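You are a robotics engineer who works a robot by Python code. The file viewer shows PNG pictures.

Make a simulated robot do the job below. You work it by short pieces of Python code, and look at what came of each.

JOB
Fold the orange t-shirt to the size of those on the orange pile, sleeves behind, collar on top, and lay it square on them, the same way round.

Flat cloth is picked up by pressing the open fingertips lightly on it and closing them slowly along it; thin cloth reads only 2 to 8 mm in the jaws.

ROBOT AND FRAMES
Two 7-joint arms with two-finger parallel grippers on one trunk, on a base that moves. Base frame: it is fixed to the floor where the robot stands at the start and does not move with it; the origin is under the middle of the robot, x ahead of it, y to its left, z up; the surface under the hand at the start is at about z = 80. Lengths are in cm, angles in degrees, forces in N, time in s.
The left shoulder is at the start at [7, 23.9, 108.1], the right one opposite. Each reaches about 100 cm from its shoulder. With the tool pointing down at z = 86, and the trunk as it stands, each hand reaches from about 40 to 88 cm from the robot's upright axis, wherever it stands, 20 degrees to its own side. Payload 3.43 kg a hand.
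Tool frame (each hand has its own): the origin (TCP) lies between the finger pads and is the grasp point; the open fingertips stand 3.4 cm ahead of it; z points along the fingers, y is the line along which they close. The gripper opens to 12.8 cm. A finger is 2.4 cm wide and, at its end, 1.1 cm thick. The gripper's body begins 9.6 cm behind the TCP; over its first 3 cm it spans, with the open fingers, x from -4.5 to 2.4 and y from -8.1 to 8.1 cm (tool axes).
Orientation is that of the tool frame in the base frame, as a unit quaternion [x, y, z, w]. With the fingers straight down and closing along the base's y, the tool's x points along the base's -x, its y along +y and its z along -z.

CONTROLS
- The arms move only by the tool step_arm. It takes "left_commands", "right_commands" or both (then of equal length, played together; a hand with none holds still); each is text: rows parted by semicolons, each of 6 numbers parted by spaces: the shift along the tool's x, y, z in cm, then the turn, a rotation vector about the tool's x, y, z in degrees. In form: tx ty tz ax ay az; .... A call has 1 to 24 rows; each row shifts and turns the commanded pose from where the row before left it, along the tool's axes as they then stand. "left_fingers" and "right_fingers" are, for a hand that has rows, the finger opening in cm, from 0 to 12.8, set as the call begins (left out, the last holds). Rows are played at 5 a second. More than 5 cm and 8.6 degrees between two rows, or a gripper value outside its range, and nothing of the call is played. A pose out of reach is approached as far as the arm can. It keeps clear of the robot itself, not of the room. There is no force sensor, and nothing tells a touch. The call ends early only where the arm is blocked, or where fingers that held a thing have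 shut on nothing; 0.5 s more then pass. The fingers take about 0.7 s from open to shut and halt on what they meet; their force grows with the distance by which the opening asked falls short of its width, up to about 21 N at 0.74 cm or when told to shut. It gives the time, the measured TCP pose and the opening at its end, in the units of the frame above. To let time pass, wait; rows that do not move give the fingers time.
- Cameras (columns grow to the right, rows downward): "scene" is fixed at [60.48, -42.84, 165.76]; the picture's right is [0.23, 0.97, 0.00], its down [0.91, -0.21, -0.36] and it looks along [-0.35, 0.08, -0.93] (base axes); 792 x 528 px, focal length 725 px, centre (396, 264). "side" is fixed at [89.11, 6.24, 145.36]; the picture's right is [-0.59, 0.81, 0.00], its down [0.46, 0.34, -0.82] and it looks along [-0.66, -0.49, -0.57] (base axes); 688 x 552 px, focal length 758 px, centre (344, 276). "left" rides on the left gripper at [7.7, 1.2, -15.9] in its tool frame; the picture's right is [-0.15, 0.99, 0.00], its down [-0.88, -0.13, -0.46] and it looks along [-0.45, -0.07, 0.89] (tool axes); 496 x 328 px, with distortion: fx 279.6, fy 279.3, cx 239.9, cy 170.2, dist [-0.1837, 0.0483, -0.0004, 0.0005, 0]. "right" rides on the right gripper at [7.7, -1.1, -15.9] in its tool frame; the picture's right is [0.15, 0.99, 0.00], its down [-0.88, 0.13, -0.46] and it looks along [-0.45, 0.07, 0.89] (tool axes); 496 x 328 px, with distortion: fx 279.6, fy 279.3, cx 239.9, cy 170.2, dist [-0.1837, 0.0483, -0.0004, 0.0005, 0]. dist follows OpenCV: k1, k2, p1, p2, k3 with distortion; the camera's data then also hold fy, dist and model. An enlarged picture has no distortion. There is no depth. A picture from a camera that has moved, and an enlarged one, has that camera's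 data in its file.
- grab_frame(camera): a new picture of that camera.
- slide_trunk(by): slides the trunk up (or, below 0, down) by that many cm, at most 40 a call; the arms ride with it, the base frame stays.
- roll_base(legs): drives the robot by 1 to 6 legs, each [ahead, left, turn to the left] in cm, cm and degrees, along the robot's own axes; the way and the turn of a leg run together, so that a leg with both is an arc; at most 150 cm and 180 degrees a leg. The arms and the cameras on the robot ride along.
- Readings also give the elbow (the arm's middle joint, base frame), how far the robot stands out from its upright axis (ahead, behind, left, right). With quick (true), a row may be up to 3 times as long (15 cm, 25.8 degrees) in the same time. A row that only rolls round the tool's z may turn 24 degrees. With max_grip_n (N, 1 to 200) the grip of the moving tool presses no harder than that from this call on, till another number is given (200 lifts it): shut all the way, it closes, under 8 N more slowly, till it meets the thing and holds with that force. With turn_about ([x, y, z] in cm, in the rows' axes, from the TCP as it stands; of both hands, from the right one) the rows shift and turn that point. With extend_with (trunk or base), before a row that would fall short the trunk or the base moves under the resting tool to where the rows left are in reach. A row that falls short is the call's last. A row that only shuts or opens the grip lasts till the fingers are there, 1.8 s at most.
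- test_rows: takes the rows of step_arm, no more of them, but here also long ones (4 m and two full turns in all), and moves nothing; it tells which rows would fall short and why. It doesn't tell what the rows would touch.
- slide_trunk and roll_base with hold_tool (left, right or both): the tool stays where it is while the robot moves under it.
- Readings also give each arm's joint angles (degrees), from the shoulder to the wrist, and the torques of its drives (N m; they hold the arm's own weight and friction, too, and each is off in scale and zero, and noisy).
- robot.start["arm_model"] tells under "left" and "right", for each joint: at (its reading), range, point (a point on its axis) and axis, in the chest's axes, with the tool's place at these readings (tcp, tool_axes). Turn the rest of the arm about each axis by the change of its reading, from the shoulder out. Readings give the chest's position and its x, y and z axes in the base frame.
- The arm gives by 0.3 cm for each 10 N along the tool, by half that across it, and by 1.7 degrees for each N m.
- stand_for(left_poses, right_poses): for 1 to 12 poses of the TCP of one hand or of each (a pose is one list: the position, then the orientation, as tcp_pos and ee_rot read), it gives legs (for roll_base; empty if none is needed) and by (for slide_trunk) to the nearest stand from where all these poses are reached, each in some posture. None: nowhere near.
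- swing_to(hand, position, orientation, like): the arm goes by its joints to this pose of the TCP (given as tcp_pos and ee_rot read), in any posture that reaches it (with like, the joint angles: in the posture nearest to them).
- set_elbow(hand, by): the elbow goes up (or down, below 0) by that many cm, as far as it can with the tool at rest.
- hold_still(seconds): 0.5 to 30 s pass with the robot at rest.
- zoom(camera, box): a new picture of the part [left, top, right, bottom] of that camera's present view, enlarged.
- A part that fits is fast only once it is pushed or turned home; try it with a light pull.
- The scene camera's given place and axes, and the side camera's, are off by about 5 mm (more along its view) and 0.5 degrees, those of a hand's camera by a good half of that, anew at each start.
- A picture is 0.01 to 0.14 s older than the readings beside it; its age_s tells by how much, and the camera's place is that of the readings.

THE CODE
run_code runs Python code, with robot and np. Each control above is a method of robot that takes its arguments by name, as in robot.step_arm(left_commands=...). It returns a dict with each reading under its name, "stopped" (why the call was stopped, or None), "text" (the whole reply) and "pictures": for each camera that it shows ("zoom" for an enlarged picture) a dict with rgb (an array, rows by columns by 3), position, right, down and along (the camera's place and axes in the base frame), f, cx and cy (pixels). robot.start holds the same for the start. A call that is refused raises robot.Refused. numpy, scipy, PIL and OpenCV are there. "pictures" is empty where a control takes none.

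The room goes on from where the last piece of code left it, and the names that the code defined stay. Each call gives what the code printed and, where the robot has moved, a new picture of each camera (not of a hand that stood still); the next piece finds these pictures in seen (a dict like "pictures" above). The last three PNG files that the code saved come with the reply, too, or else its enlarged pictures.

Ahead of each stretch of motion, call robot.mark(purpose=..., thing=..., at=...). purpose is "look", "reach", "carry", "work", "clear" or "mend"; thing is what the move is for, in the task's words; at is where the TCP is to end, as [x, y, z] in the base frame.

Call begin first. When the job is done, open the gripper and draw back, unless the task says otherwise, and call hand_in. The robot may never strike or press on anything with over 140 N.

Request:
begin()

```text
The code runs in /workdir/runs/start0.
time_s: 0.0
left_tcp_pos: [55.3, -5.74, 111.09]
left_ee_rot: [0.0, 1.0, 0.001, -0.001]
left_opening: 12.81
left_joint angles: [120.0, 7.2, -91.2, 82.1, -60.9, 96.4, -103.8]
left_joint torques: [23.84, 0.51, 9.44, -4.0, -0.05, 0.08, 0.11]
left_elbow: [44.2, 26.1, 129.5]
right_tcp_pos: [41.07, -43.98, 103.92]
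right_ee_rot: [-0.001, 1.0, 0.003, -0.001]
right_opening: 12.81
right_joint angles: [-1.2, 125.3, 8.8, 121.5, 124.1, -77.5, 30.8]
right_joint torques: [9.81, 17.99, 8.25, -5.29, 0.05, -0.06, 0.18]
right_elbow: [10.8, -58.6, 133.2]
trunk travel left (down, up): [-56.1, 37.9]
robot x, y, heading: [-0.21, -0.09, -0.1]
stands out: [60.0, 30.0, 32.0, 68.0]
chest position: [0.35, -0.2, 108.1]
chest axes: [[1.0, 0.0001, -0.0033], [0.0, 1.0, 0.0018], [0.0033, -0.0018, 1.0]]
at 0 s; pictures: scene, right, left, side
```

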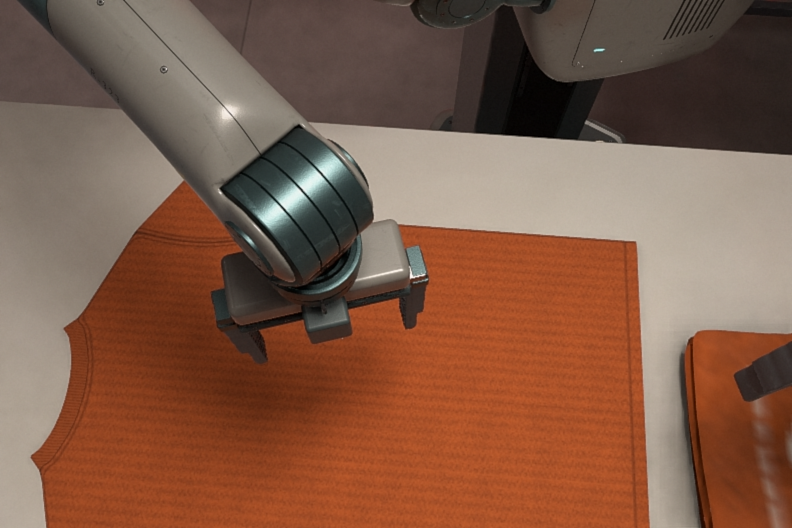

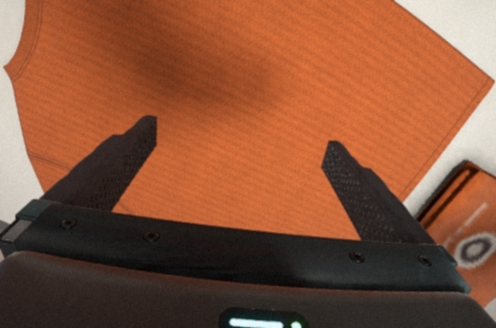

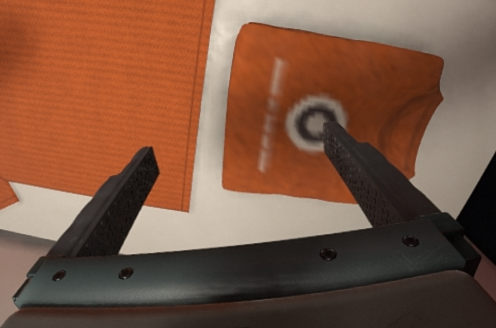

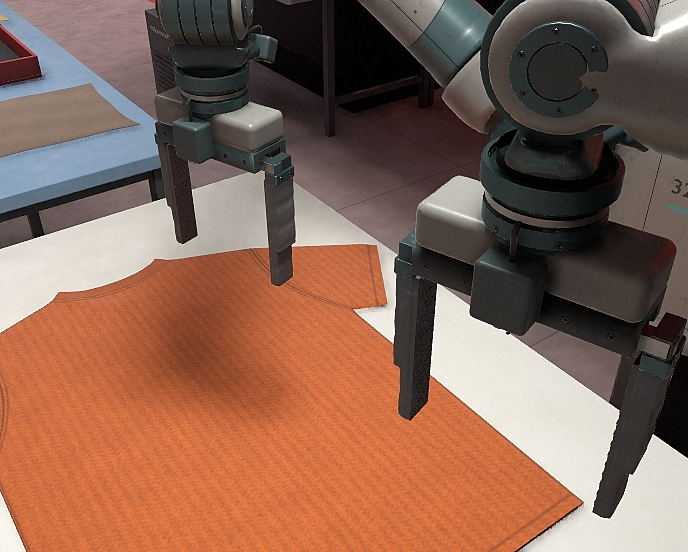

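```python
import cv2, json
from PIL import Image
S=robot.start
print(S.keys())
for k,p in S['pictures'].items():
    print(k,{a:b for a,b in p.items() if a!='rgb'})
print(S['arm_model'])
print(S['text'])
```

```text
dict_keys(['stopped', 'text', 'time_s', 'left_tcp_pos', 'left_ee_rot', 'left_opening', 'left_joint angles', 'left_joint torques', 'left_elbow', 'right_tcp_pos', 'right_ee_rot', 'right_opening', 'right_joint angles', 'right_joint torques', 'right_elbow', 'trunk travel left (down, up)', 'robot x, y, heading', 'stands out', 'chest position', 'chest axes', 'pictures', 'arm_model'])
scene {'position': array([ 60.48, -42.84, 165.76]), 'right': array([0.2278, 0.9737, 0.    ]), 'down': array([ 0.9075, -0.2123, -0.3626]), 'along': array([-0.3531,  0.0826, -0.9319]), 'f': 725.3, 'cx': 396.0, 'cy': 264.0, 'age_s': 0.041}
right {'position': array([ 33.45, -45.24, 119.92]), 'right': array([-0.1464,  0.9892,  0.0056]), 'down': array([0.8818, 0.128 , 0.4538]), 'along': array([ 0.4482,  0.0714, -0.8911]), 'f': 279.6, 'cx': 239.9, 'cy': 170.2, 'fy': 279.3, 'dist': array([-0.1837,  0.0483, -0.0004,  0.0005,  0.    ]), 'model': 'radial', 'age_s': 0.028}
left {'position': array([ 47.6 ,  -4.57, 126.9 ]), 'right': array([1.475e-01, 9.891e-01, 7.000e-04]), 'down': array([ 0.8811, -0.1317,  0.4541]), 'along': array([ 0.4492, -0.0664, -0.8909]), 'f': 279.6, 'cx': 239.9, 'cy': 170.2, 'fy': 279.3, 'dist': array([-0.1837,  0.0483, -0.0004,  0.0005,  0.    ]), 'model': 'radial', 'age_s': 0.026}
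side {'position': array([ 89.11,   6.24, 145.36]), 'right': array([-0.5914,  0.8064,  0.    ]), 'down': array([ 0.4593,  0.3369, -0.8219]), 'along': array([-0.6627, -0.4861, -0.5696]), 'f': 758.3, 'cx': 344.0, 'cy': 276.0, 'age_s': 0.074}
{'left': {'at': [120.02, 7.24, -91.21, 82.07, -60.86, 96.4, -103.82], 'range': [[-66.0, 170.0], [-23.0, 147.0], [-147.0, 147.0], [2.0, 144.0], [-164.0, 164.0], [-115.0, 115.0], [-172.0, 172.0]], 'point': [[6.65, 16.53, 0.03], [6.65, 24.14, 0.01], [17.67, 25.77, 6.42], [43.77, 26.34, 21.54], [49.04, 16.81, 24.37], [54.45, -5.27, 27.01], [54.48, -5.29, 21.51]], 'axis': [[0.0, -1.0, 0.0018], [-0.503, 0.0016, 0.8643], [-0.8574, -0.1269, -0.4988], [0.5006, 0.0194, -0.8654], [-0.2367, 0.9647, -0.1153], [0.9711, 0.2388, 0.0044], [-0.0052, 0.0027, 1.0]], 'slides': [False, False, False, False, False, False, False], 'tcp': [54.58, -5.34, 3.41], 'tool_axes': [[-1.0, 0.0001, -0.0052], [0.0001, 1.0, -0.0027], [0.0052, -0.0027, -1.0]]}, 'right': {'at': [-1.25, 125.26, 8.75, 121.5, 124.12, -77.5, 30.79], 'range': [[-66.0, 170.0], [-23.0, 147.0], [-147.0, 147.0], [2.0, 144.0], [-164.0, 164.0], [-115.0, 115.0], [-172.0, 172.0]], 'point': [[6.65, -16.13, 0.09], [6.65, -23.75, 0.1], [6.78, -34.23, 7.54], [10.34, -58.39, 25.24], [21.09, -55.11, 24.74], [40.29, -43.64, 19.89], [40.32, -43.63, 14.39]], 'axis': [[0.0, -1.0, 0.0018], [-0.9998, 0.0, 0.0185], [0.0107, -0.8155, 0.5787], [-0.1372, 0.5721, 0.8086], [0.8389, 0.5012, -0.2122], [0.513, -0.8584, 0.0006], [0.004, 0.0017, -1.0]], 'slides': [False, False, False, False, False, False, False], 'tcp': [40.39, -43.6, -3.71], 'tool_axes': [[-1.0, -0.0012, -0.004], [-0.0012, 1.0, 0.0017], [0.004, 0.0017, -1.0]]}}
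time_s: 0.0
left_tcp_pos: [55.3, -5.74, 111.09]
left_ee_rot: [0.0, 1.0, 0.001, -0.001]
left_opening: 12.81
left_joint angles: [120.0, 7.2, -91.2, 82.1, -60.9, 96.4, -103.8]
left_joint torques: [23.84, 0.51, 9.44, -4.0, -0.05, 0.08, 0.11]
left_elbow: [44.2, 26.1, 129.5]
right_tcp_pos: [41.07, -43.98, 103.92]
right_ee_rot: [-0.001, 1.0, 0.003, -0.001]
right_opening: 12.81
right_joint angles: [-1.2, 125.3, 8.8, 121.5, 124.1, -77.5, 30.8]
right_joint torques: [9.81, 17.99, 8.25, -5.29, 0.05, -0.06, 0.18]
right_elbow: [10.8, -58.6, 133.2]
trunk travel left (down, up): [-56.1, 37.9]
robot x, y, heading: [-0.21, -0.09, -0.1]
stands out: [60.0, 30.0, 32.0, 68.0]
chest position: [0.35, -0.2, 108.1]
chest axes: [[1.0, 0.0001, -0.0033], [0.0, 1.0, 0.0018], [0.0033, -0.0018, 1.0]]
at 0 s; pictures: none, as the robot has not moved
```

```python
def proj(p,P):
    P=np.asarray(P,float); d=P-np.asarray(p['position'])
    x=d@np.asarray(p['right']); y=d@np.asarray(p['down']); z=d@np.asarray(p['along'])
    x=x/z;y=y/z
    if 'dist' in p:
        k1,k2,p1,p2,k3=p['dist']; r2=x*x+y*y
        f=1+k1*r2+k2*r2*r2+k3*r2**3
        x,y=x*f+2*p1*x*y+p2*(r2+2*x*x), y*f+p1*(r2+2*y*y)+2*p2*x*y
    u=p['f']*x+p['cx']; v=p.get('fy',p['f'])*y+p['cy']
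    u=np.where(z>0,u,-1e4)
    return np.stack([u,v],-1)
def ray(p,u,v):
    if 'dist' in p:
        K=np.array([[p['f'],0,p['cx']],[0,p['fy'],p['cy']],[0,0,1]])
        x,y=cv2.undistortPointsIter(np.array([[[u,v]]],float),K,np.array(p['dist']),None,None,(3,100,1e-9))[0,0]
    else:
        x=(u-p['cx'])/p['f'];y=(v-p['cy'])/p['f']
    d=x*np.asarray(p['right'])+y*np.asarray(p['down'])+np.asarray(p['along'])
    return d/np.linalg.norm(d)
def bp(p,u,v,z=80):
    d=ray(p,u,v); o=np.asarray(p['position']); return o+d*(z-o[2])/d[2]
def tri(obs):
    A=np.zeros((3,3));b=np.zeros(3)
    for p,u,v in obs:
        d=ray(p,u,v);M=np.eye(3)-np.outer(d,d);A+=M;b+=M@np.asarray(p['position'])
    X=np.linalg.solve(A,b)
    return X,[np.round(proj(p,X)-[u,v],1) for p,u,v in obs]
def top(p,z=80,xr=(10,100),yr=(-90,30),s=9,grid=True):
    # image: up = +x, left = +y
    xs=xr[1]-np.arange(int((xr[1]-xr[0])*s))/s; ys=yr[1]-np.arange(int((yr[1]-yr[0])*s))/s
    X,Y=np.meshgrid(xs,ys,indexing='ij')
    uv=proj(p,np.stack([X,Y,np.full_like(X,z)],-1)).astype(np.float32)
    im=cv2.remap(np.ascontiguousarray(p['rgb']),uv[...,0],uv[...,1],cv2.INTER_CUBIC)
    if grid:
        ov=im.copy()
        for x in range(int(np.ceil(xr[0]/10))*10,int(xr[1])+1,10):
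            r=int(round((xr[1]-x)*s));cv2.line(ov,(0,r),(im.shape[1],r),(0,255,255),1);cv2.putText(im,str(x),(2,r-2),0,0.45,(0,0,255),1);cv2.putText(ov,str(x),(2,r-2),0,0.45,(0,0,255),1)
        for y in range(int(np.ceil(yr[0]/10))*10,int(yr[1])+1,10):
            c=int(round((yr[1]-y)*s));cv2.line(ov,(c,0),(c,im.shape[0]),(0,255,255),1);cv2.putText(im,str(y),(c+2,12),0,0.45,(0,0,255),1);cv2.putText(ov,str(y),(c+2,12),0,0.45,(0,0,255),1)
        im=cv2.addWeighted(im,0.65,ov,0.35,0)
    return im
def save(n,im): Image.fromarray(im).save(n)
P0=S['pictures']
save('a.png',top(P0['scene']));save('b.png',top(P0['side']));
save('c.png',np.vstack([top(P0['left'],s=7),top(P0['right'],s=7)]))
```

```text
at 0 s; pictures: a.png, b.png, c.png
```

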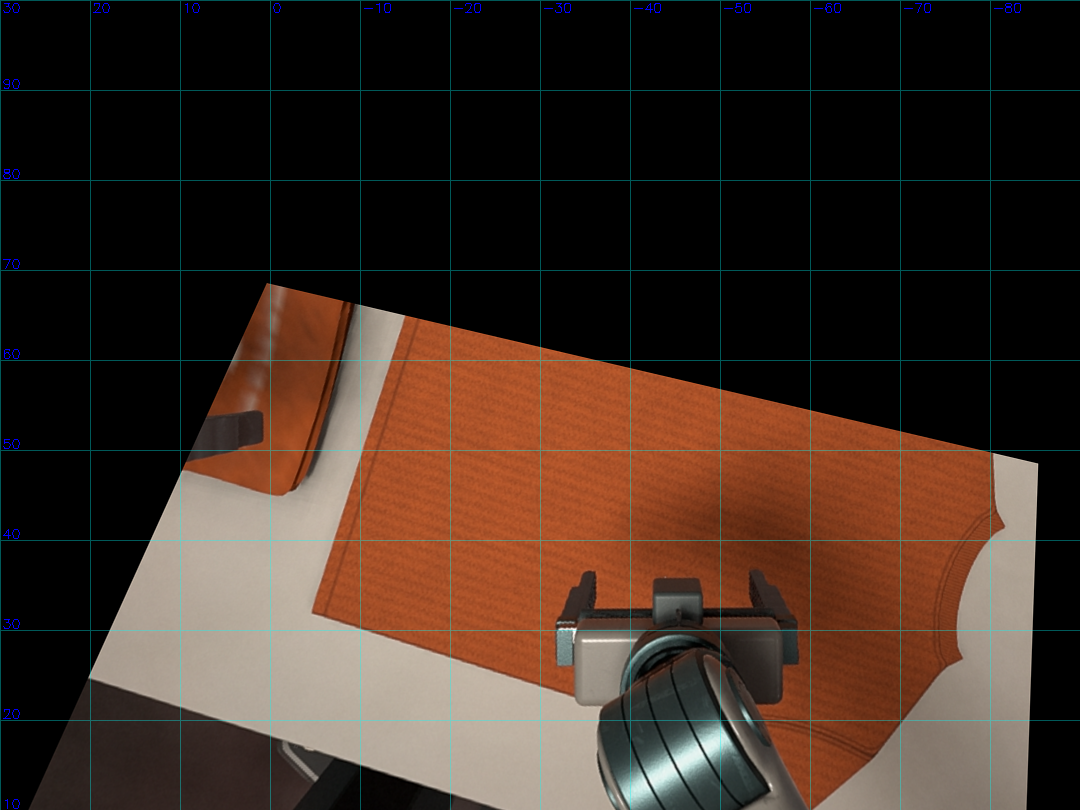

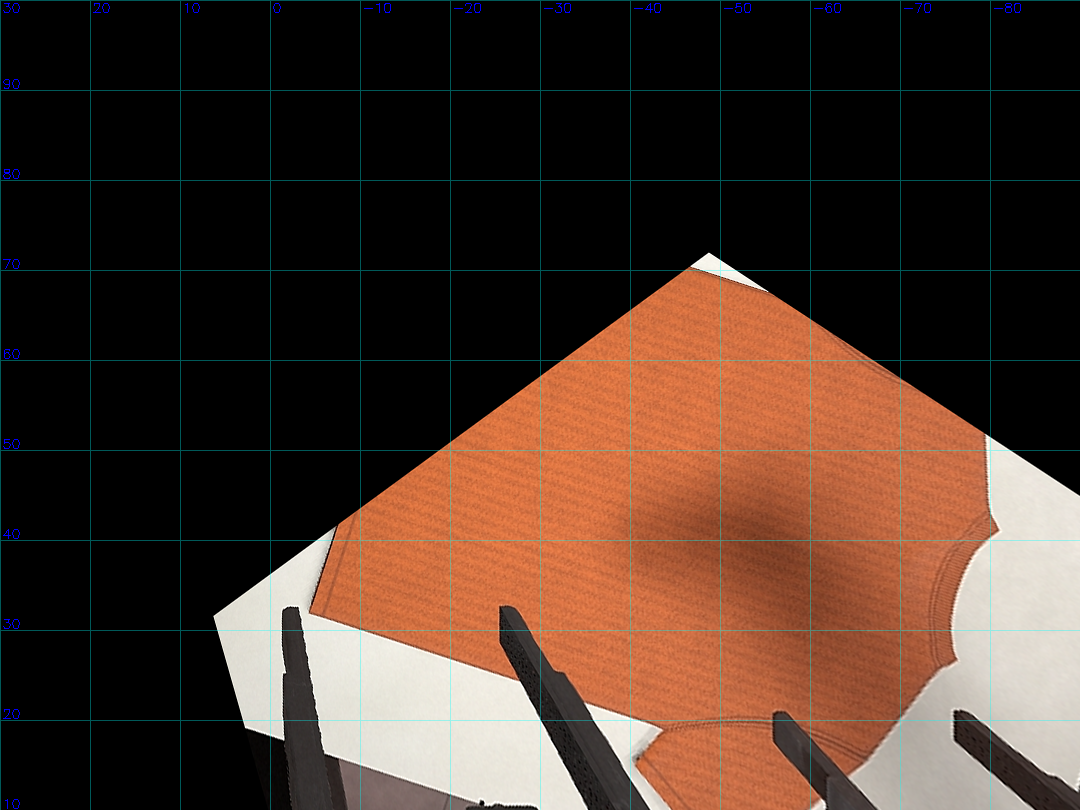

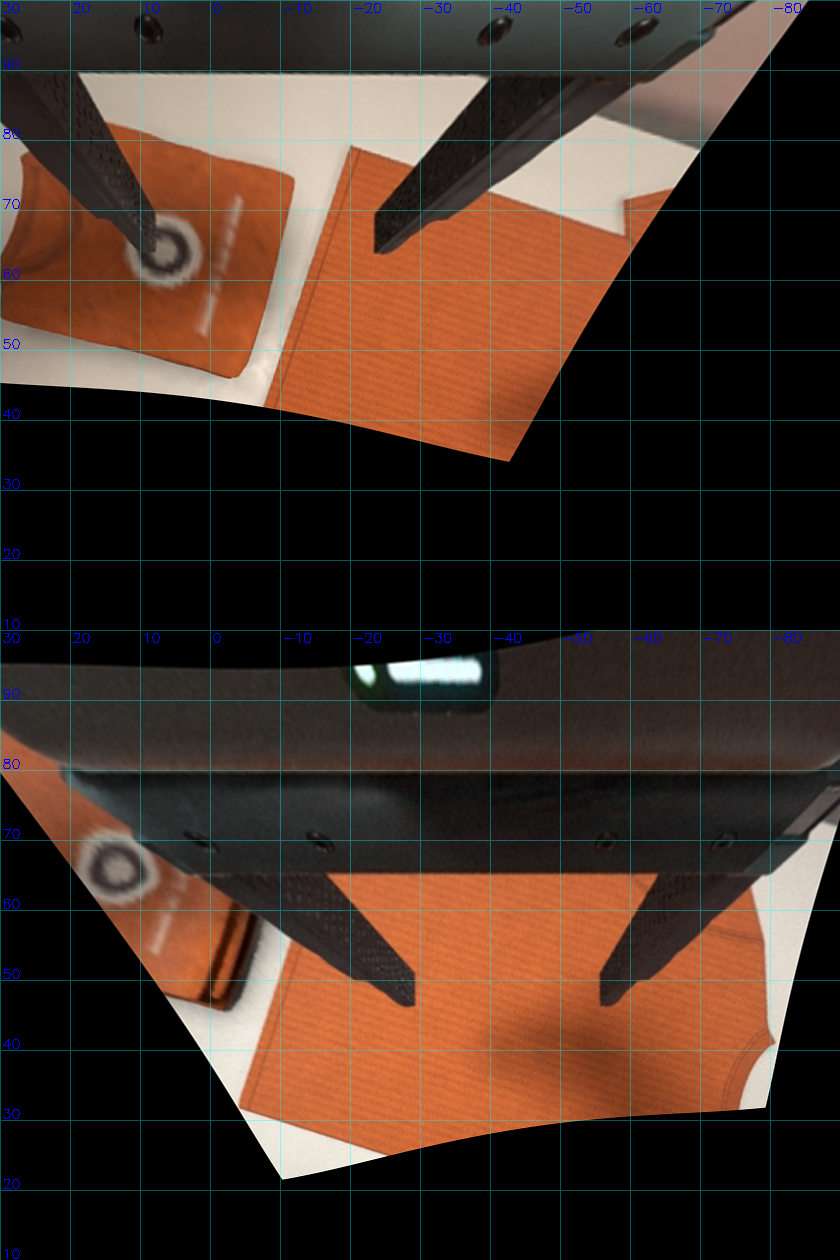

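```python
Z={}
Z['hem']=robot.zoom(camera='side',box=[480,440,620,552])['pictures']['zoom']
Z['col']=robot.zoom(camera='side',box=[30,220,200,340])['pictures']['zoom']
Z['pile']=robot.zoom(camera='scene',box=[620,310,792,528])['pictures']['zoom']
for k,p in Z.items(): print(k,p['rgb'].shape,p['f'],p['cx'],p['cy']); save(k+'.png',p['rgb'])
```

```text
hem (552, 688, 3) 3726.5 -668.3 -804.3
col (552, 688, 3) 3068.9 1270.8 259.8
pile (528, 792, 3) 1756.8 -167.1 -111.4
at 0 s; pictures: hem.png, col.png, pile.png
```

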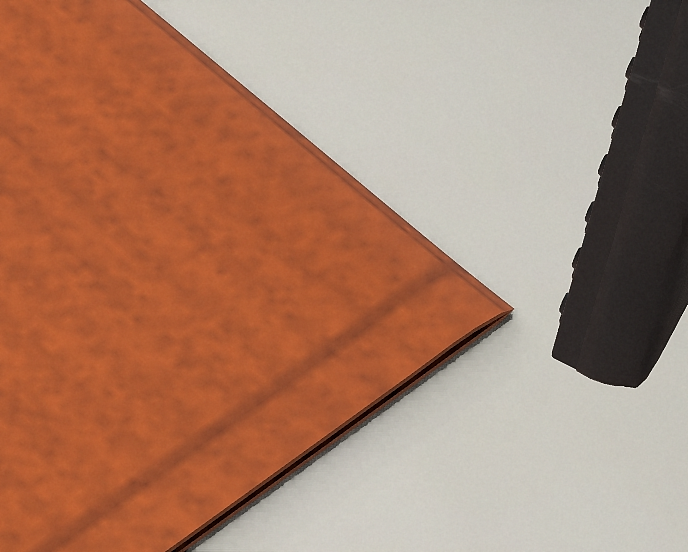

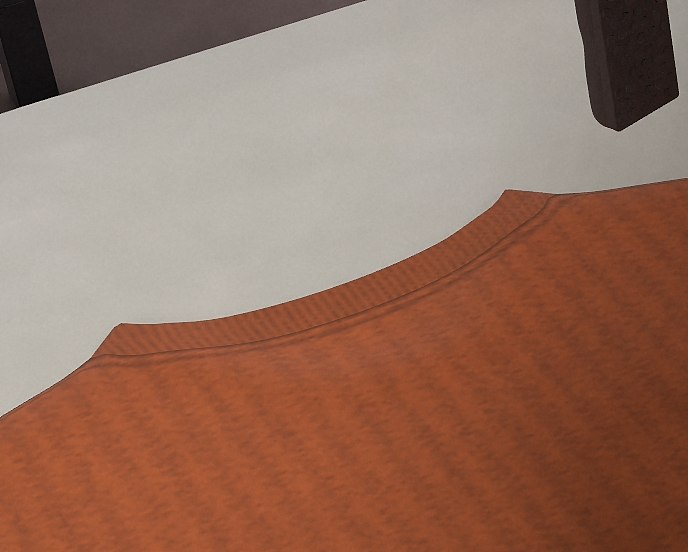

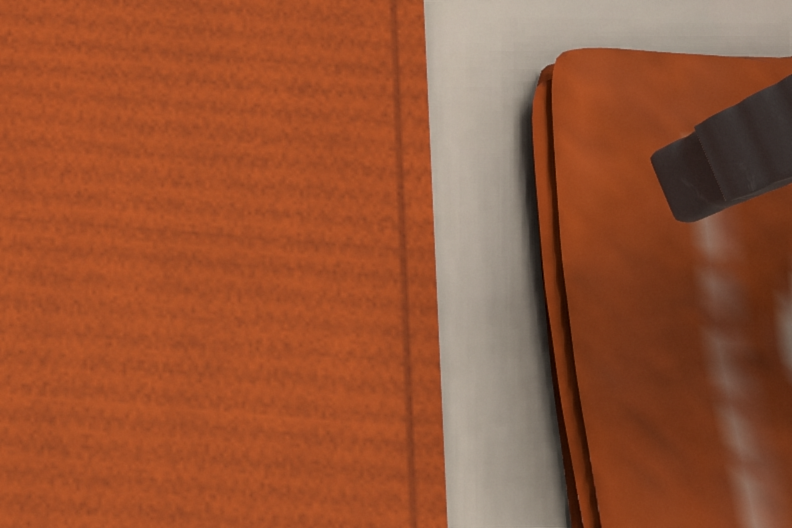

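```python
Z['lp']=robot.zoom(camera='left',box=[190,0,480,240])['pictures']['zoom']
Z['rp']=robot.zoom(camera='right',box=[390,140,496,300])['pictures']['zoom']
Z['sl']=robot.zoom(camera='side',box=[230,190,430,350])['pictures']['zoom']
for k in ['lp','rp','sl']: p=Z[k];print(k,p['rgb'].shape,p['f'],p['cx'],p['cy']); save(k+'.png',p['rgb'])
```

```text
lp (324, 496, 3) 316.8 138.6 231.8
rp (324, 496, 3) 473.6 -38.3 59.7
sl (552, 688, 3) 2608.6 392.2 296.6
at 0 s; pictures: lp.png, rp.png, sl.png
```

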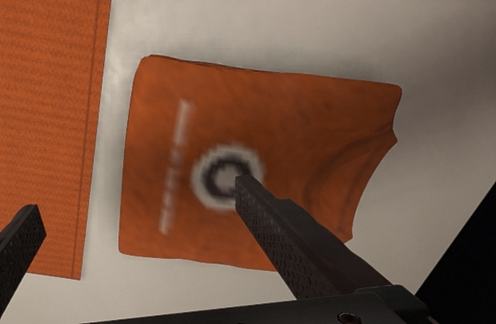

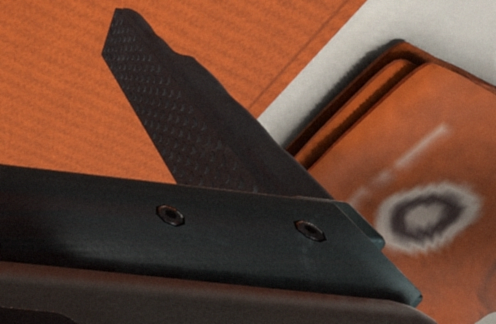

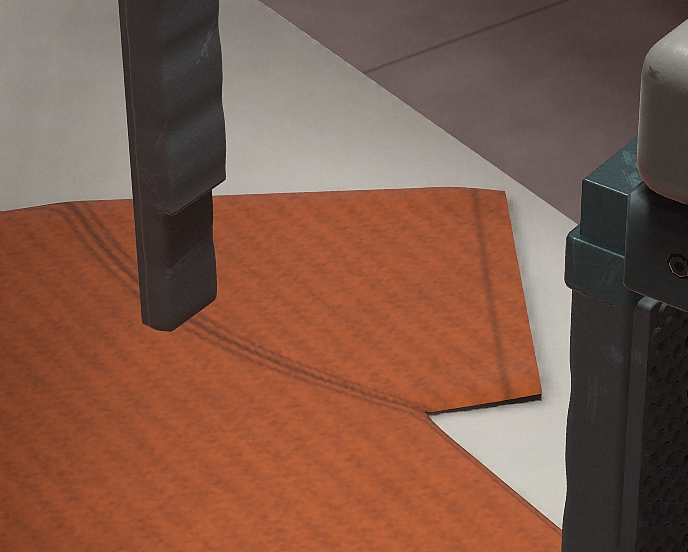

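```python
def crop(p,u,v,r=20,k=8):
    im=p['rgb'];M=np.array([[k,0,-k*(u-r)],[0,k,-k*(v-r)]],float)
    o=cv2.warpAffine(np.ascontiguousarray(im),M,(2*r*k,2*r*k),flags=cv2.INTER_CUBIC)
    cv2.drawMarker(o,(r*k,r*k),(0,255,255),cv2.MARKER_CROSS,14,1);return o
pts=[('scene',636.5,241.5),('side',583.5,503),('right',493.5,81),('left',189.5,211.5),
('scene',64,329),('side',155.5,259.5),('scene',31,457),('side',59.5,292.5),('right',4,67),('right',470,246),('left',316,123),('scene',697,331)]
ims=[crop(P0[c],u,v) for c,u,v in pts]
save('a.png',np.vstack([np.hstack(ims[i:i+4]) for i in (0,4,8)]))
print(tri([(P0['scene'],636.5,241.5),(P0['side'],583.5,503),(P0['right'],493.5,81)]))
print(tri([(P0['scene'],636.5,241.5),(P0['side'],583.5,503)]))
print(tri([(P0['scene'],64,329),(P0['side'],155.5,259.5)]))
print(tri([(P0['scene'],31,457),(P0['side'],59.5,292.5),(P0['right'],4,67)]))
print('logo',tri([(Z['lp'],228,177),(Z['rp'],426,217)]))
print('txt',tri([(Z['lp'],187,101),(Z['rp'],446,127),(Z['pile'],690,135)]))
```

```text
(array([31.91367853, -4.27504189, 79.87771437]), [array([ 0.8, -0.6]), array([-0.2, -0.3]), array([-0.9,  0.1])])
(array([31.86852717, -4.29209736, 79.72306886]), [array([ 0.2, -0.4]), array([-0.4,  0.3])])
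(array([ 26.50303886, -76.92345313,  79.33913098]), [array([ 1.1, -2.4]), array([-2.1,  0.6])])
(array([ 41.22370492, -81.36808279,  79.48253708]), [array([ 3.3, -3.2]), array([-2.5,  1.4]), array([-2.2, -0.4])])
logo (array([61.78667047,  5.58108996, 85.45704788]), [array([ 0.6, -2.1]), array([-1.9,  2.3])])
txt (array([51.32431073,  0.58249067, 85.59598197]), [array([-1.7, -3.4]), array([-3.4,  1.1]), array([9.1, 2.3])])
at 0 s; pictures: a.png
```

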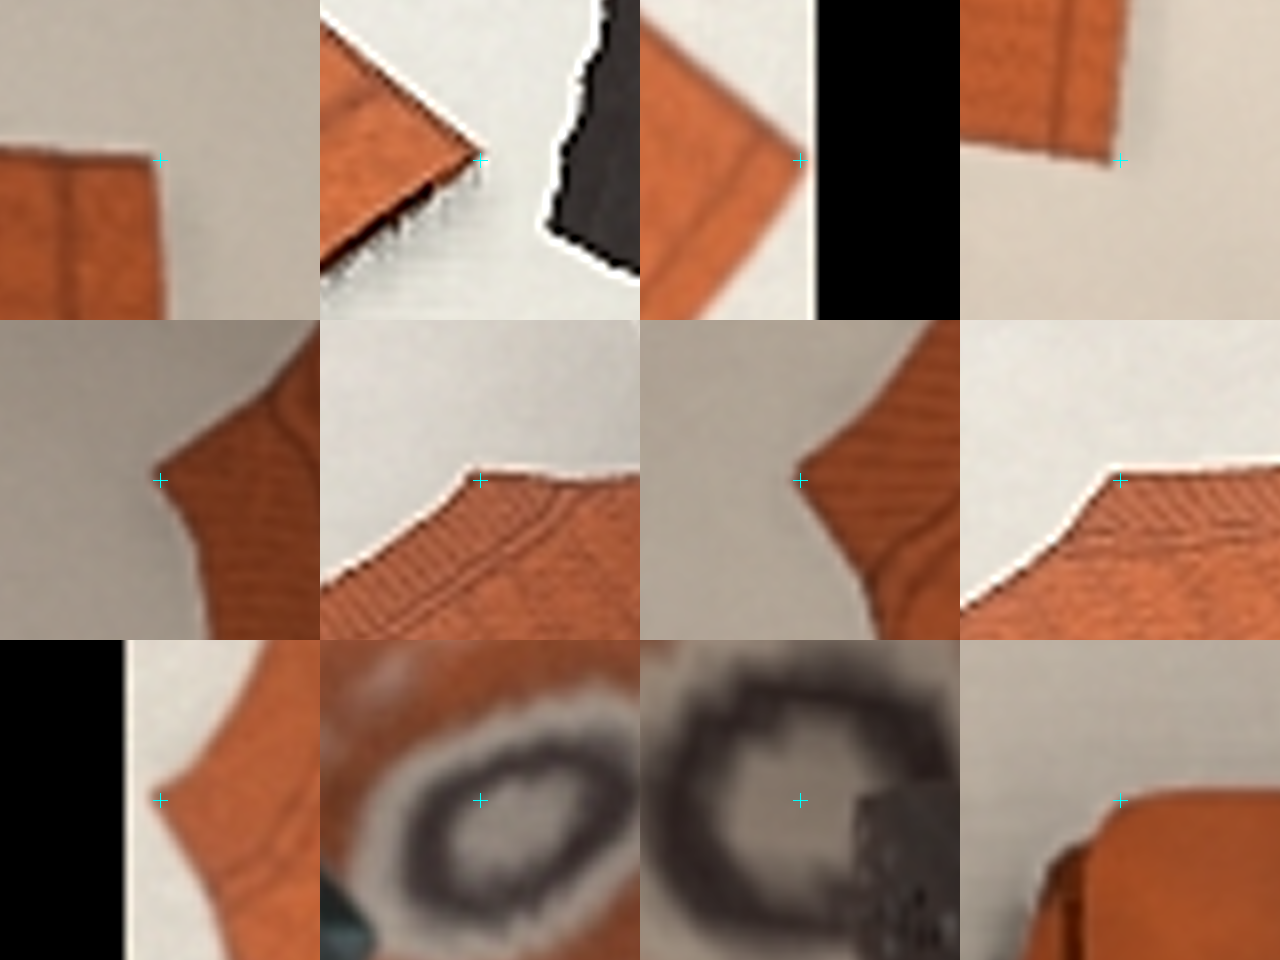

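```python
hn=bp(P0['scene'],635.5,241,80.2); hf=bp(P0['left'],188.5,212,80.2)
print(hn,hf,np.degrees(np.arctan2(*(hf-hn)[[1,0]])))
e1=bp(P0['scene'],410,226.5,80.2);print(e1,np.degrees(np.arctan2(*(hn-e1)[[1,0]]))-90)
TH=np.radians(-18.0)
RT=np.array([[np.cos(TH),-np.sin(TH),0],[np.sin(TH),np.cos(TH),0],[0,0,1]])
def W(p): return np.asarray(p,float)@RT.T
def T(p): return np.asarray(p,float)@RT
def topT(p,z=80.2,xr=(10,105),yr=(-75,55),s=9,grid=True):
    q=dict(p)
    for k in ('position','right','down','along'): q[k]=T(p[k])
    return top(q,z,xr,yr,s,grid)
save('a.png',topT(P0['scene']));save('b.png',topT(P0['side']));save('c.png',topT(P0['left']))
for n,c,u,v in [('hemN','scene',635.5,241),('hemF','left',188.5,212),('colN','scene',63,328),('colF','scene',30,455.5),('shN','scene',136,232),('pitN','side',354,309),('cuffNlow','side',387,304),('cuffNtop','side',377,245),('tabE1','scene',0,101),('tabE2','scene',791,155),('pitF','left',20,201),('cuffFlow','left',8,181)]:
    print(n,T(bp(P0[c],u,v,80.2)).round(1))
for n,u,v in [('p1',149,56),('p2',401,85),('p3',397,140),('p4',352,238),('p5',119,253),('p6',275,270),('p7',136,70)]:
    print(n,T(bp(Z['lp'],u,v,85)).round(1))
```

```text
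[31.9734054  -4.64706688 80.2       ] [ 79.12419913 -19.91198072  80.2       ] -17.93918905489878
[ 23.41114824 -32.31111373  80.2       ] -17.19773981415082
hemN [31.8  5.5 80.2]
hemF [81.4  5.5 80.2]
colN [ 49.4 -64.8  80.2]
colF [ 64.6 -64.7  80.2]
shN [ 36.  -58.6  80.2]
pitN [ 31.6 -35.3  80.2]
cuffNlow [ 27.  -33.5  80.2]
cuffNtop [ 18.5 -46.8  80.2]
tabE1 [ 18.  -81.6  80.2]
tabE2 [17.4 26.7 80.2]
pitF [ 86.2 -33.6  80.2]
cuffFlow [ 81.2 -35.5  80.2]
p1 [45.  11.3 85. ]
p2 [43.  41.7 85. ]
p3 [49.1 44.7 85. ]
p4 [63.5 45.7 85. ]
p5 [71.8 11.6 85. ]
p6 [70.9 36.3 85. ]
p7 [46.7 10.1 85. ]
at 0 s; pictures: a.png, b.png, c.png
```

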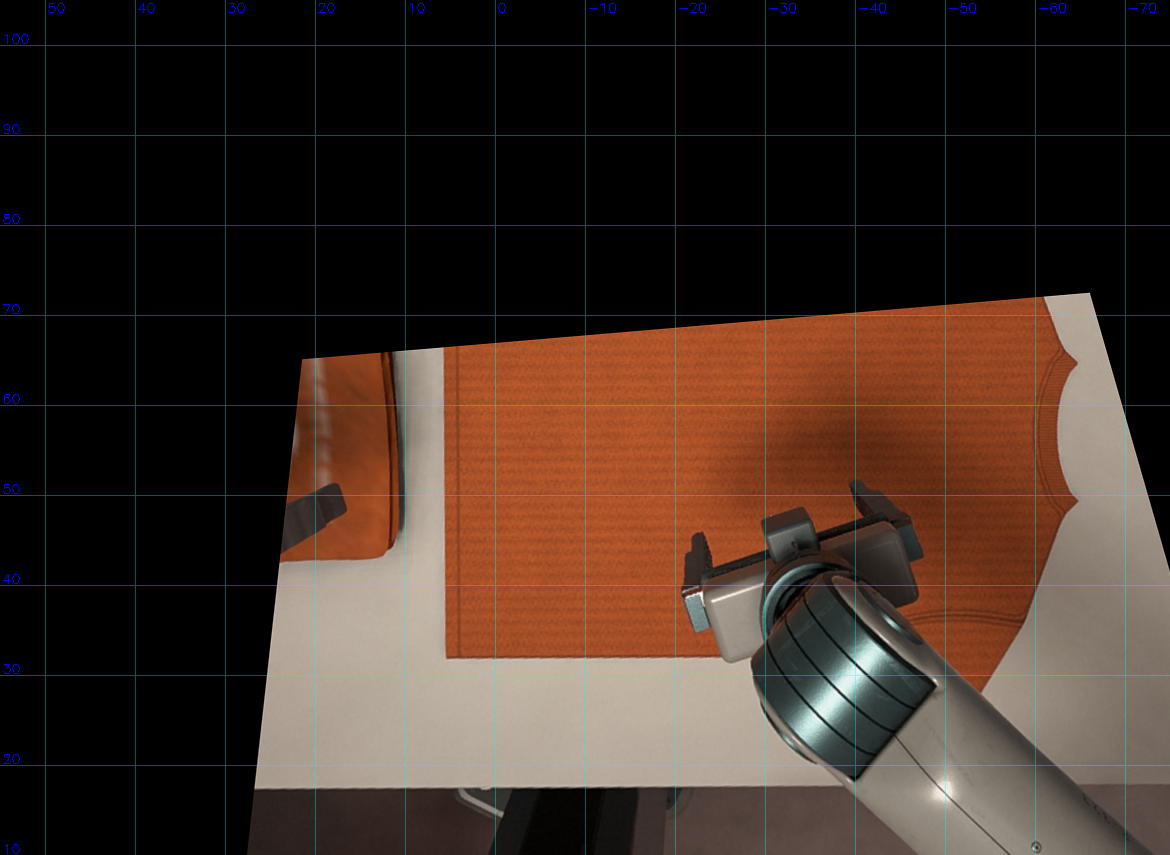

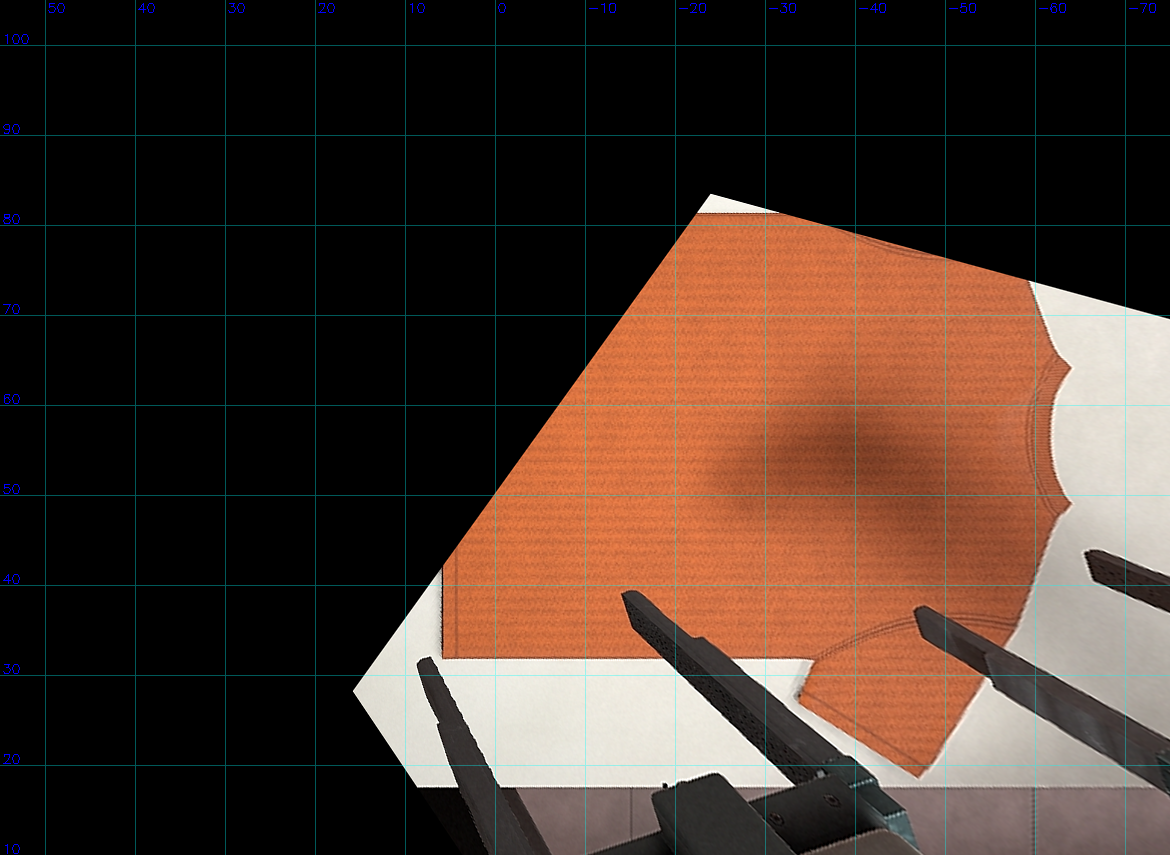

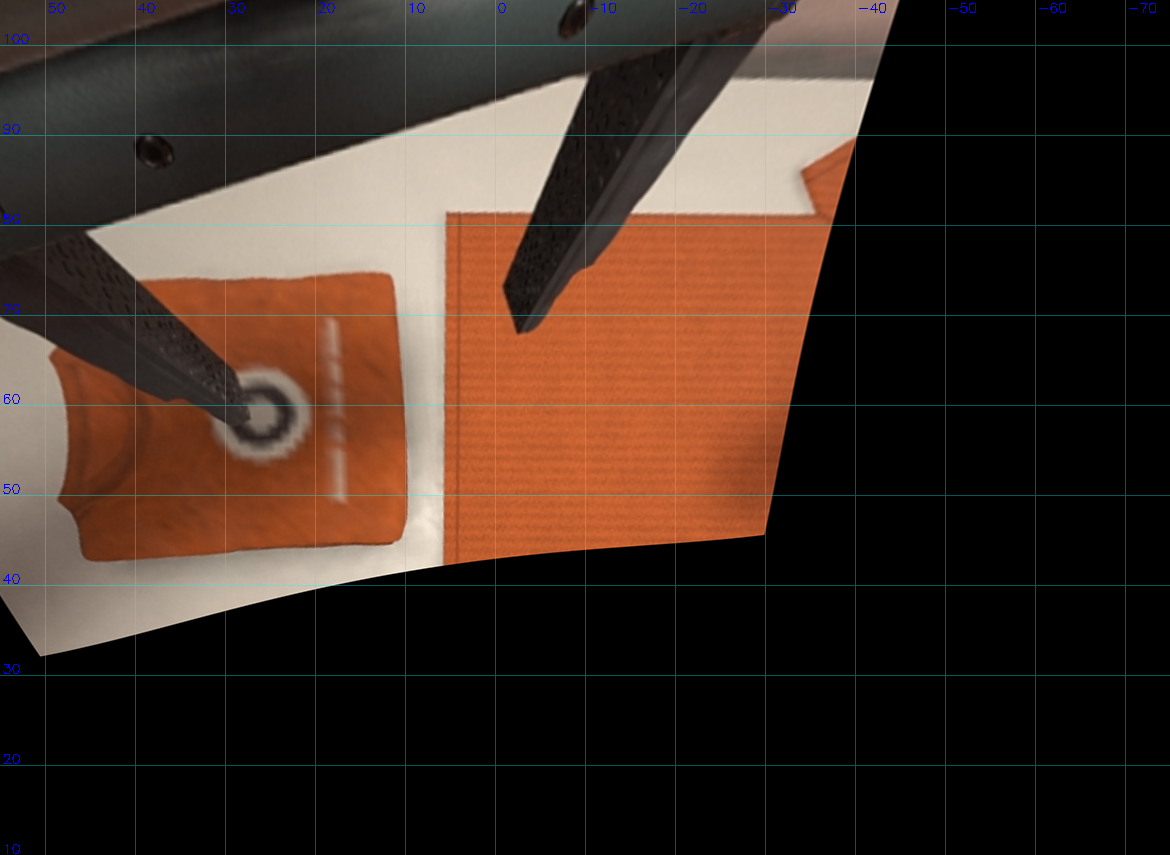

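```python
Z['t1']=robot.zoom(camera='scene',box=[400,0,792,200])['pictures']['zoom']
Z['t2']=robot.zoom(camera='side',box=[480,100,688,552])['pictures']['zoom']
save('a.png',Z['t1']['rgb']);save('b.png',Z['t2']['rgb'])
from scipy.spatial.transform import Rotation as Rot, Slerp
def Rtool(yaw=0,tilt=0):
    # in T frame. yaw about up; tilt>0: fingers lean toward the tool's -x side (ahead at yaw 0)
    R0=np.array([[-1,0,0],[0,1,0],[0,0,-1.]])
    return Rot.from_euler('z',yaw,degrees=True).as_matrix()@Rot.from_euler('y',-tilt,degrees=True).as_matrix()@R0
def pose(tip,yaw=0,tilt=0):
    R=Rtool(yaw,tilt); p=np.asarray(tip,float)-3.4*R[:,2]
    return W(p),RT@R
def pl(po): return list(map(float,po[0]))+list(map(float,Rot.from_matrix(po[1]).as_quat()))
print(Rtool(0,30)[:,2])
def sf(L,R_):
    r=robot.stand_for(left_poses=[pl(x) for x in L],right_poses=[pl(x) for x in R_]); print(r['text'])
sf([pose((33,3,80)),pose((52,3,81),0,-40)],[pose((21,-46,80)),pose((64,-46,81),0,-40)])
sf([pose((80,3,80)),pose((61,3,81),0,40)],[pose((92,-46,80)),pose((49,-46,81),0,40)])
sf([pose((80,3,80)),pose((61,3,81),0,40)],[pose((92,-46,80),0,25),pose((49,-46,81),0,40)])
```

```text
[ 0.5        0.        -0.8660254]
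legs: [[7.5, -30.0, 0.0]]
by: 30.0
legs: [[15.0, -7.5, 0.0]]
by: 20.0
legs: [[15.0, -7.5, 0.0], [0.0, 0.0, -15.0]]
by: 20.0
at 0 s; pictures: scene, side, a.png, b.png
```

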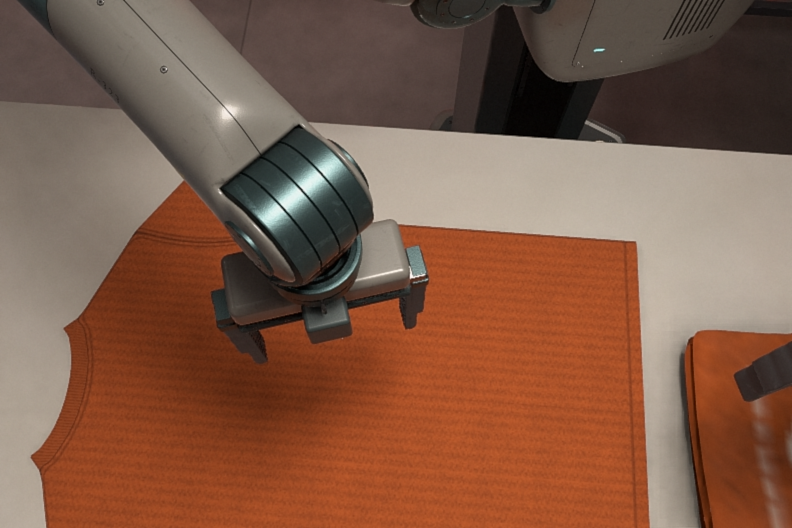

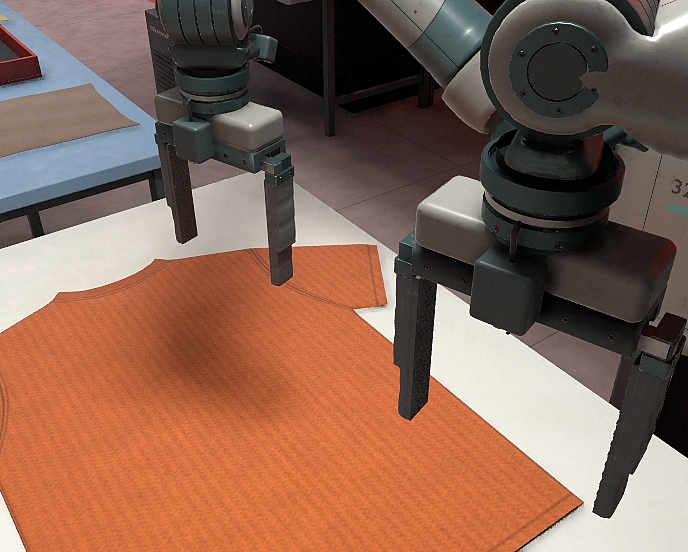

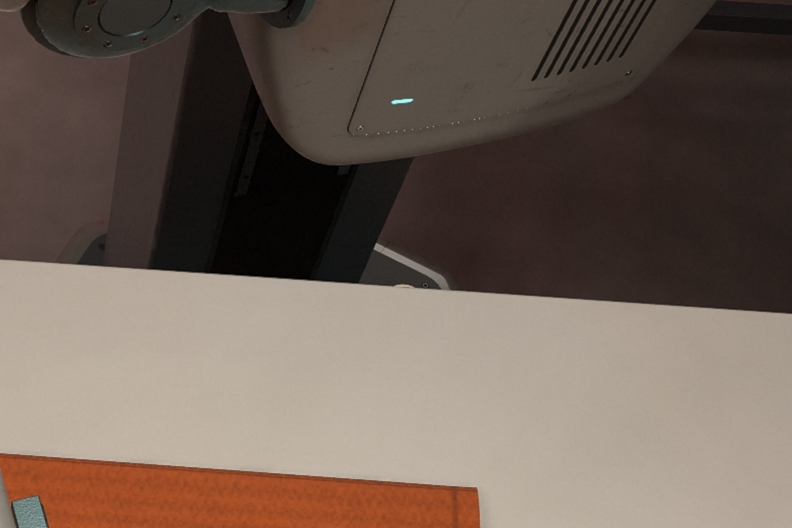

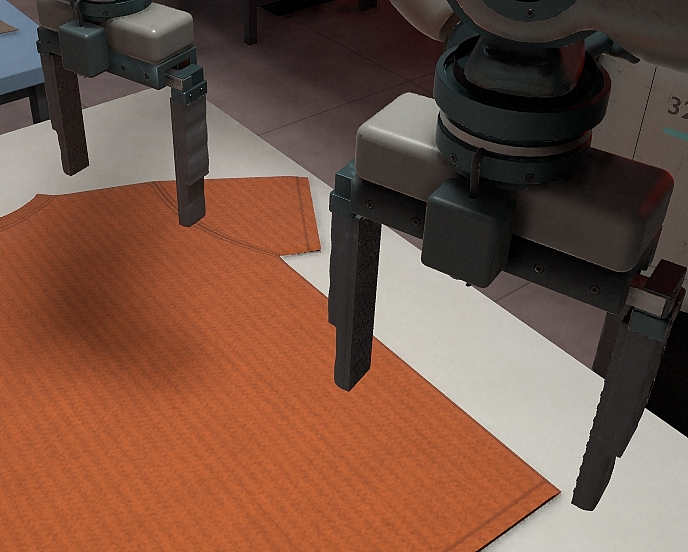

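```python
from scipy.optimize import least_squares
AM=S['arm_model']
def fk_c(h,q):
    m=AM[h];R=np.eye(3);t=np.zeros(3);pts=[]
    for i in range(7):
        a=np.array(m['axis'][i]);a=a/np.linalg.norm(a);p=np.array(m['point'][i])
        pts.append(R@p+t)
        Ri=Rot.from_rotvec(a*np.radians(q[i]-m['at'][i])).as_matrix()
        t=R@(p-Ri@p)+t;R=R@Ri
    return R@np.array(m['tcp'])+t,R@np.array(m['tool_axes']).T,pts
def ik(h,po,stand,q0,n=1):
    # stand=(a,b,heading in T,chest z)
    Rc=RT@Rot.from_euler('z',stand[2],degrees=True).as_matrix(); pc=W([stand[0]+0.5,stand[1],stand[3]])
    p=Rc.T@(po[0]-pc);R=Rc.T@po[1]
    rg=np.array(AM[h]['range'],float);lo=rg[:,0]+3;hi=rg[:,1]-3
    def f(q):
        a,b,_=fk_c(h,q);return np.r_[a-p,Rot.from_matrix(b@R.T).as_rotvec()*30,(q-q0)*0.002]
    r=least_squares(f,np.clip(q0,lo+.1,hi-.1),bounds=(lo,hi),max_nfev=60)
    el=T(pc+Rc@fk_c(h,r.x)[2][3])
    return r.x,np.linalg.norm(r.fun[:6]),el
for u,v in [(555,80),(660,68),(712,49),(577,63),(599,49)]:
    print([ (z,bp(P0['scene'],u,v,z)[:2].round(1).tolist()) for z in (75,80,85,90,95)])
for u,v in [(655,430),(688,413),(676,188)]:
    print([ (z,bp(P0['side'],u,v,z)[:2].round(1).tolist()) for z in (75,80,85,90,95,100,105)])
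qL=np.array(S['left_joint angles']);qR=np.array(S['right_joint angles'])
def chk(stand,L,R_):
    for h,Ps,q in (('left',L,qL),('right',R_,qR)):
        for po in Ps:
            q,e,el=ik(h,po,stand,q);print(h,T(po[0]).round(0),'err %.2f'%e,q.round(0),el.round(0))
for st in [(-8,-20,0,108),(0,-20,0,120),(0,-20,0,130)]:
    print(st);chk(st,[pose((33,3,80)),pose((52,3,81),0,-40),pose((80,3,80),0,10),pose((61,3,81),0,40)],[pose((21,-46,80)),pose((64,-46,81),0,-40),pose((92,-46,80),0,30),pose((49,-46,81),0,40)])
```

```text
[(75, [2.8, -5.0]), (80, [6.0, -7.1]), (85, [9.2, -9.2]), (90, [12.4, -11.3]), (95, [15.5, -13.4])]
[(75, [4.4, 11.0]), (80, [7.5, 8.0]), (85, [10.6, 5.0]), (90, [13.7, 2.1]), (95, [16.7, -0.9])]
[(75, [2.9, 19.9]), (80, [6.1, 16.4]), (85, [9.3, 13.0]), (90, [12.4, 9.5]), (95, [15.6, 6.1])]
[(75, [0.7, -0.9]), (80, [4.0, -3.2]), (85, [7.3, -5.5]), (90, [10.6, -7.8]), (95, [13.9, -10.1])]
[(75, [-1.0, 3.2]), (80, [2.4, 0.6]), (85, [5.8, -1.9]), (90, [9.2, -4.4]), (95, [12.6, -7.0])]
[(75, [11.5, -2.1]), (80, [17.1, -1.5]), (85, [22.6, -0.9]), (90, [28.1, -0.3]), (95, [33.6, 0.3]), (100, [39.1, 0.9]), (105, [44.6, 1.5])]
[(75, [6.0, 0.4]), (80, [11.9, 0.8]), (85, [17.8, 1.2]), (90, [23.7, 1.7]), (95, [29.6, 2.1]), (100, [35.5, 2.5]), (105, [41.4, 2.9])]
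[(75, [-55.5, -19.3]), (80, [-45.3, -17.5]), (85, [-35.0, -15.7]), (90, [-24.7, -13.9]), (95, [-14.4, -12.0]), (100, [-4.1, -10.2]), (105, [6.1, -8.4])]
(-8, -20, 0, 108)
left [33.  3. 83.] err 0.00 [ 100.   52. -105.  139.  -91.   81.  -94.] [ 28.  36. 112.]
left [54.  3. 84.] err 0.00 [  91.   23. -105.   57.  -59.  112. -145.] [ 40.  18. 108.]
left [79.  3. 83.] err 0.00 [  92.    9. -109.   24.  -74.   75. -166.] [ 42.   8. 109.]
left [59.  3. 84.] err 0.01 [  85.   48.  -94.  119. -136.   74. -101.] [ 30.  34. 105.]
right [ 21. -46.  83.] err 8.53 [-46. 138.  27. 141. 103. -49.  72.] [ 25. -71. 129.]
right [ 66. -46.  84.] err 18.58 [-63. 144.  43.  79. 136. -81.  26.] [ 32. -67. 122.]
right [ 90. -46.  83.] err 18.75 [-63. 144.  39.  82.  93. -26.  47.] [ 32. -67. 122.]
right [ 47. -46.  84.] err 0.00 [-63. 132.  41. 140.  35. -65. 110.] [ 27. -74. 120.]
(0, -20, 0, 120)
left [33.  3. 83.] err 3.16 [  64.   53.  -89.  141. -112.   90.  -92.] [ 33.  36. 107.]
left [54.  3. 84.] err 0.00 [  69.   31.  -81.   75.  -79.  112. -133.] [ 43.  24. 107.]
left [79.  3. 83.] err 0.00 [  76.   25.  -83.   61. -108.   76. -144.] [ 46.  20. 111.]
left [59.  3. 84.] err 0.00 [  54.   50.  -78.  127. -157.   81. -102.] [ 32.  35. 103.]
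right [ 21. -46.  83.] err 11.95 [-63. 144.   7. 141.  63. -25.  95.] [ 40. -69. 133.]
right [ 66. -46.  84.] err 18.04 [-63. 144.  32.  92. 137. -66.  26.] [ 40. -68. 134.]
right [ 90. -46.  83.] err 18.78 [-63. 144.  30.  92.  77. -20.  67.] [ 40. -68. 134.]
right [ 47. -46.  84.] err 5.29 [-63. 144.  12. 141.   6. -55. 140.] [ 40. -68. 133.]
(0, -20, 0, 130)
left [33.  3. 83.] err 0.00 [  70.   50. -117.  138. -131.   74.  -82.] [ 35.  35. 118.]
left [54.  3. 84.] err 0.00 [  66.   27.  -91.   64.  -80.  102. -142.] [ 43.  21. 114.]
left [79.  3. 83.] err 0.00 [  71.   21.  -92.   51. -104.   64. -147.] [ 46.  17. 117.]
left [59.  3. 84.] err 1.70 [  69.   45. -110.  116. -161.   67.  -83.] [ 37.  32. 117.]
right [ 21. -46.  83.] err 5.30 [ -10.   45.  -33.  141.   35. -104.   55.] [  4. -73.  99.]
right [ 66. -46.  84.] err 2.17 [  68.    6.  -70.   10.   71. -109.    4.] [ 47. -45. 115.]
right [ 90. -46.  83.] err 0.00 [ 65.  11. -67.  24.  57. -46.  15.] [ 46. -49. 114.]
right [ 47. -46.  84.] err 0.00 [ 12.  51. -54. 133.   2. -76.  68.] [ 15. -76. 102.]
at 0 s; pictures: none, as the robot has not moved
```

```python
ST=dict(S)
def upd(r):
    for k,v in r.items():
        if k not in('pictures','text'): ST[k]=v
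    return r
def cur(h): return np.array(ST[h+'_tcp_pos'],float),Rot.from_quat(ST[h+'_ee_rot']).as_matrix()
def tipT(h):
    p,R=cur(h);return T(p+3.4*R[:,2])
def rows(start,poses):
    out=[];p,R=start
    for q,Q in poses:
        d=R.T@(q-p);w=Rot.from_matrix(R.T@Q).as_rotvec(degrees=True)
        out.append(' '.join('%.3f'%x for x in np.r_[d,w]));p,R=q,Q
    return '; '.join(out)
def lerp(a,b,n,ease=False):
    sl=Slerp([0,1],Rot.from_matrix([a[1],b[1]]));o=[]
    for i in range(1,n+1):
        t=i/n
        if ease: t=0.5*t+0.5*(3*t*t-2*t**3)
        o.append((a[0]+(b[0]-a[0])*t,sl(t).as_matrix()))
    return o
def show(r):
    print('t',r.get('time_s'),'stopped',r.get('stopped'))
    for h in('left','right'):
        print(h,'tipT',tipT(h).round(2),'open',ST[h+'_opening'],'q',ST[h+'_joint angles'],'tq',ST[h+'_joint torques'],'elbT',T(ST[h+'_elbow']).round(0))
    print('base',ST['robot x, y, heading'],'chest',ST['chest position'],'out',ST['stands out'])
L=[pose((33.5,2,88)),pose((33.5,2,80)),pose((42,1,88),0,-15),pose((49,1,82),0,-35)]
R_=[pose((21.5,-45,88)),pose((21.5,-45,80)),pose((28,-45,92),0,-8),pose((42,-45,97),0,-15),pose((61,-45,82),0,-35)]
print(robot.test_rows(left_commands=rows(cur('left'),L))['text'])
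print(robot.test_rows(right_commands=rows(cur('right'),R_))['text'])
def best(h,Ps,stand,N=14,seed=0):
    rng=np.random.default_rng(seed);rg=np.array(AM[h]['range'],float);res=[]
    for k in range(N):
        q=np.array(ST[h+'_joint angles']) if k==0 else rng.uniform(rg[:,0]*0.8,rg[:,1]*0.8)
        qs=[];es=[];els=[]
        for po in Ps:
            q,e,el=ik(h,po,stand,q);qs.append(q);es.append(e);els.append(el)
            if e>0.3:break
        if max(es)<0.3: res.append((k,np.array(qs),np.array(els)))
    return res
for st in [(0,0,18,108),(0,0,18,122),(-4,-10,0,122)]:
    print(st)
    for k,qs,els in best('right',R_,st):
        print(k,qs[1].round(0),els[1].round(0),'->',qs[-1].round(0),els[-1].round(0))
```

```text
every row is in reach
right hand would fall short: row 1, 2, 3 (row 1: joint 4 at its end (1 is at the shoulder); short by 18.5 cm and 9.0 degrees; another posture of the arm reaches the last pose; with extend_with the robot looks for a place from which the rows are in reach)
(0, 0, 18, 108)
(0, 0, 18, 122)
(-4, -10, 0, 122)
at 0 s; pictures: scene, side
```

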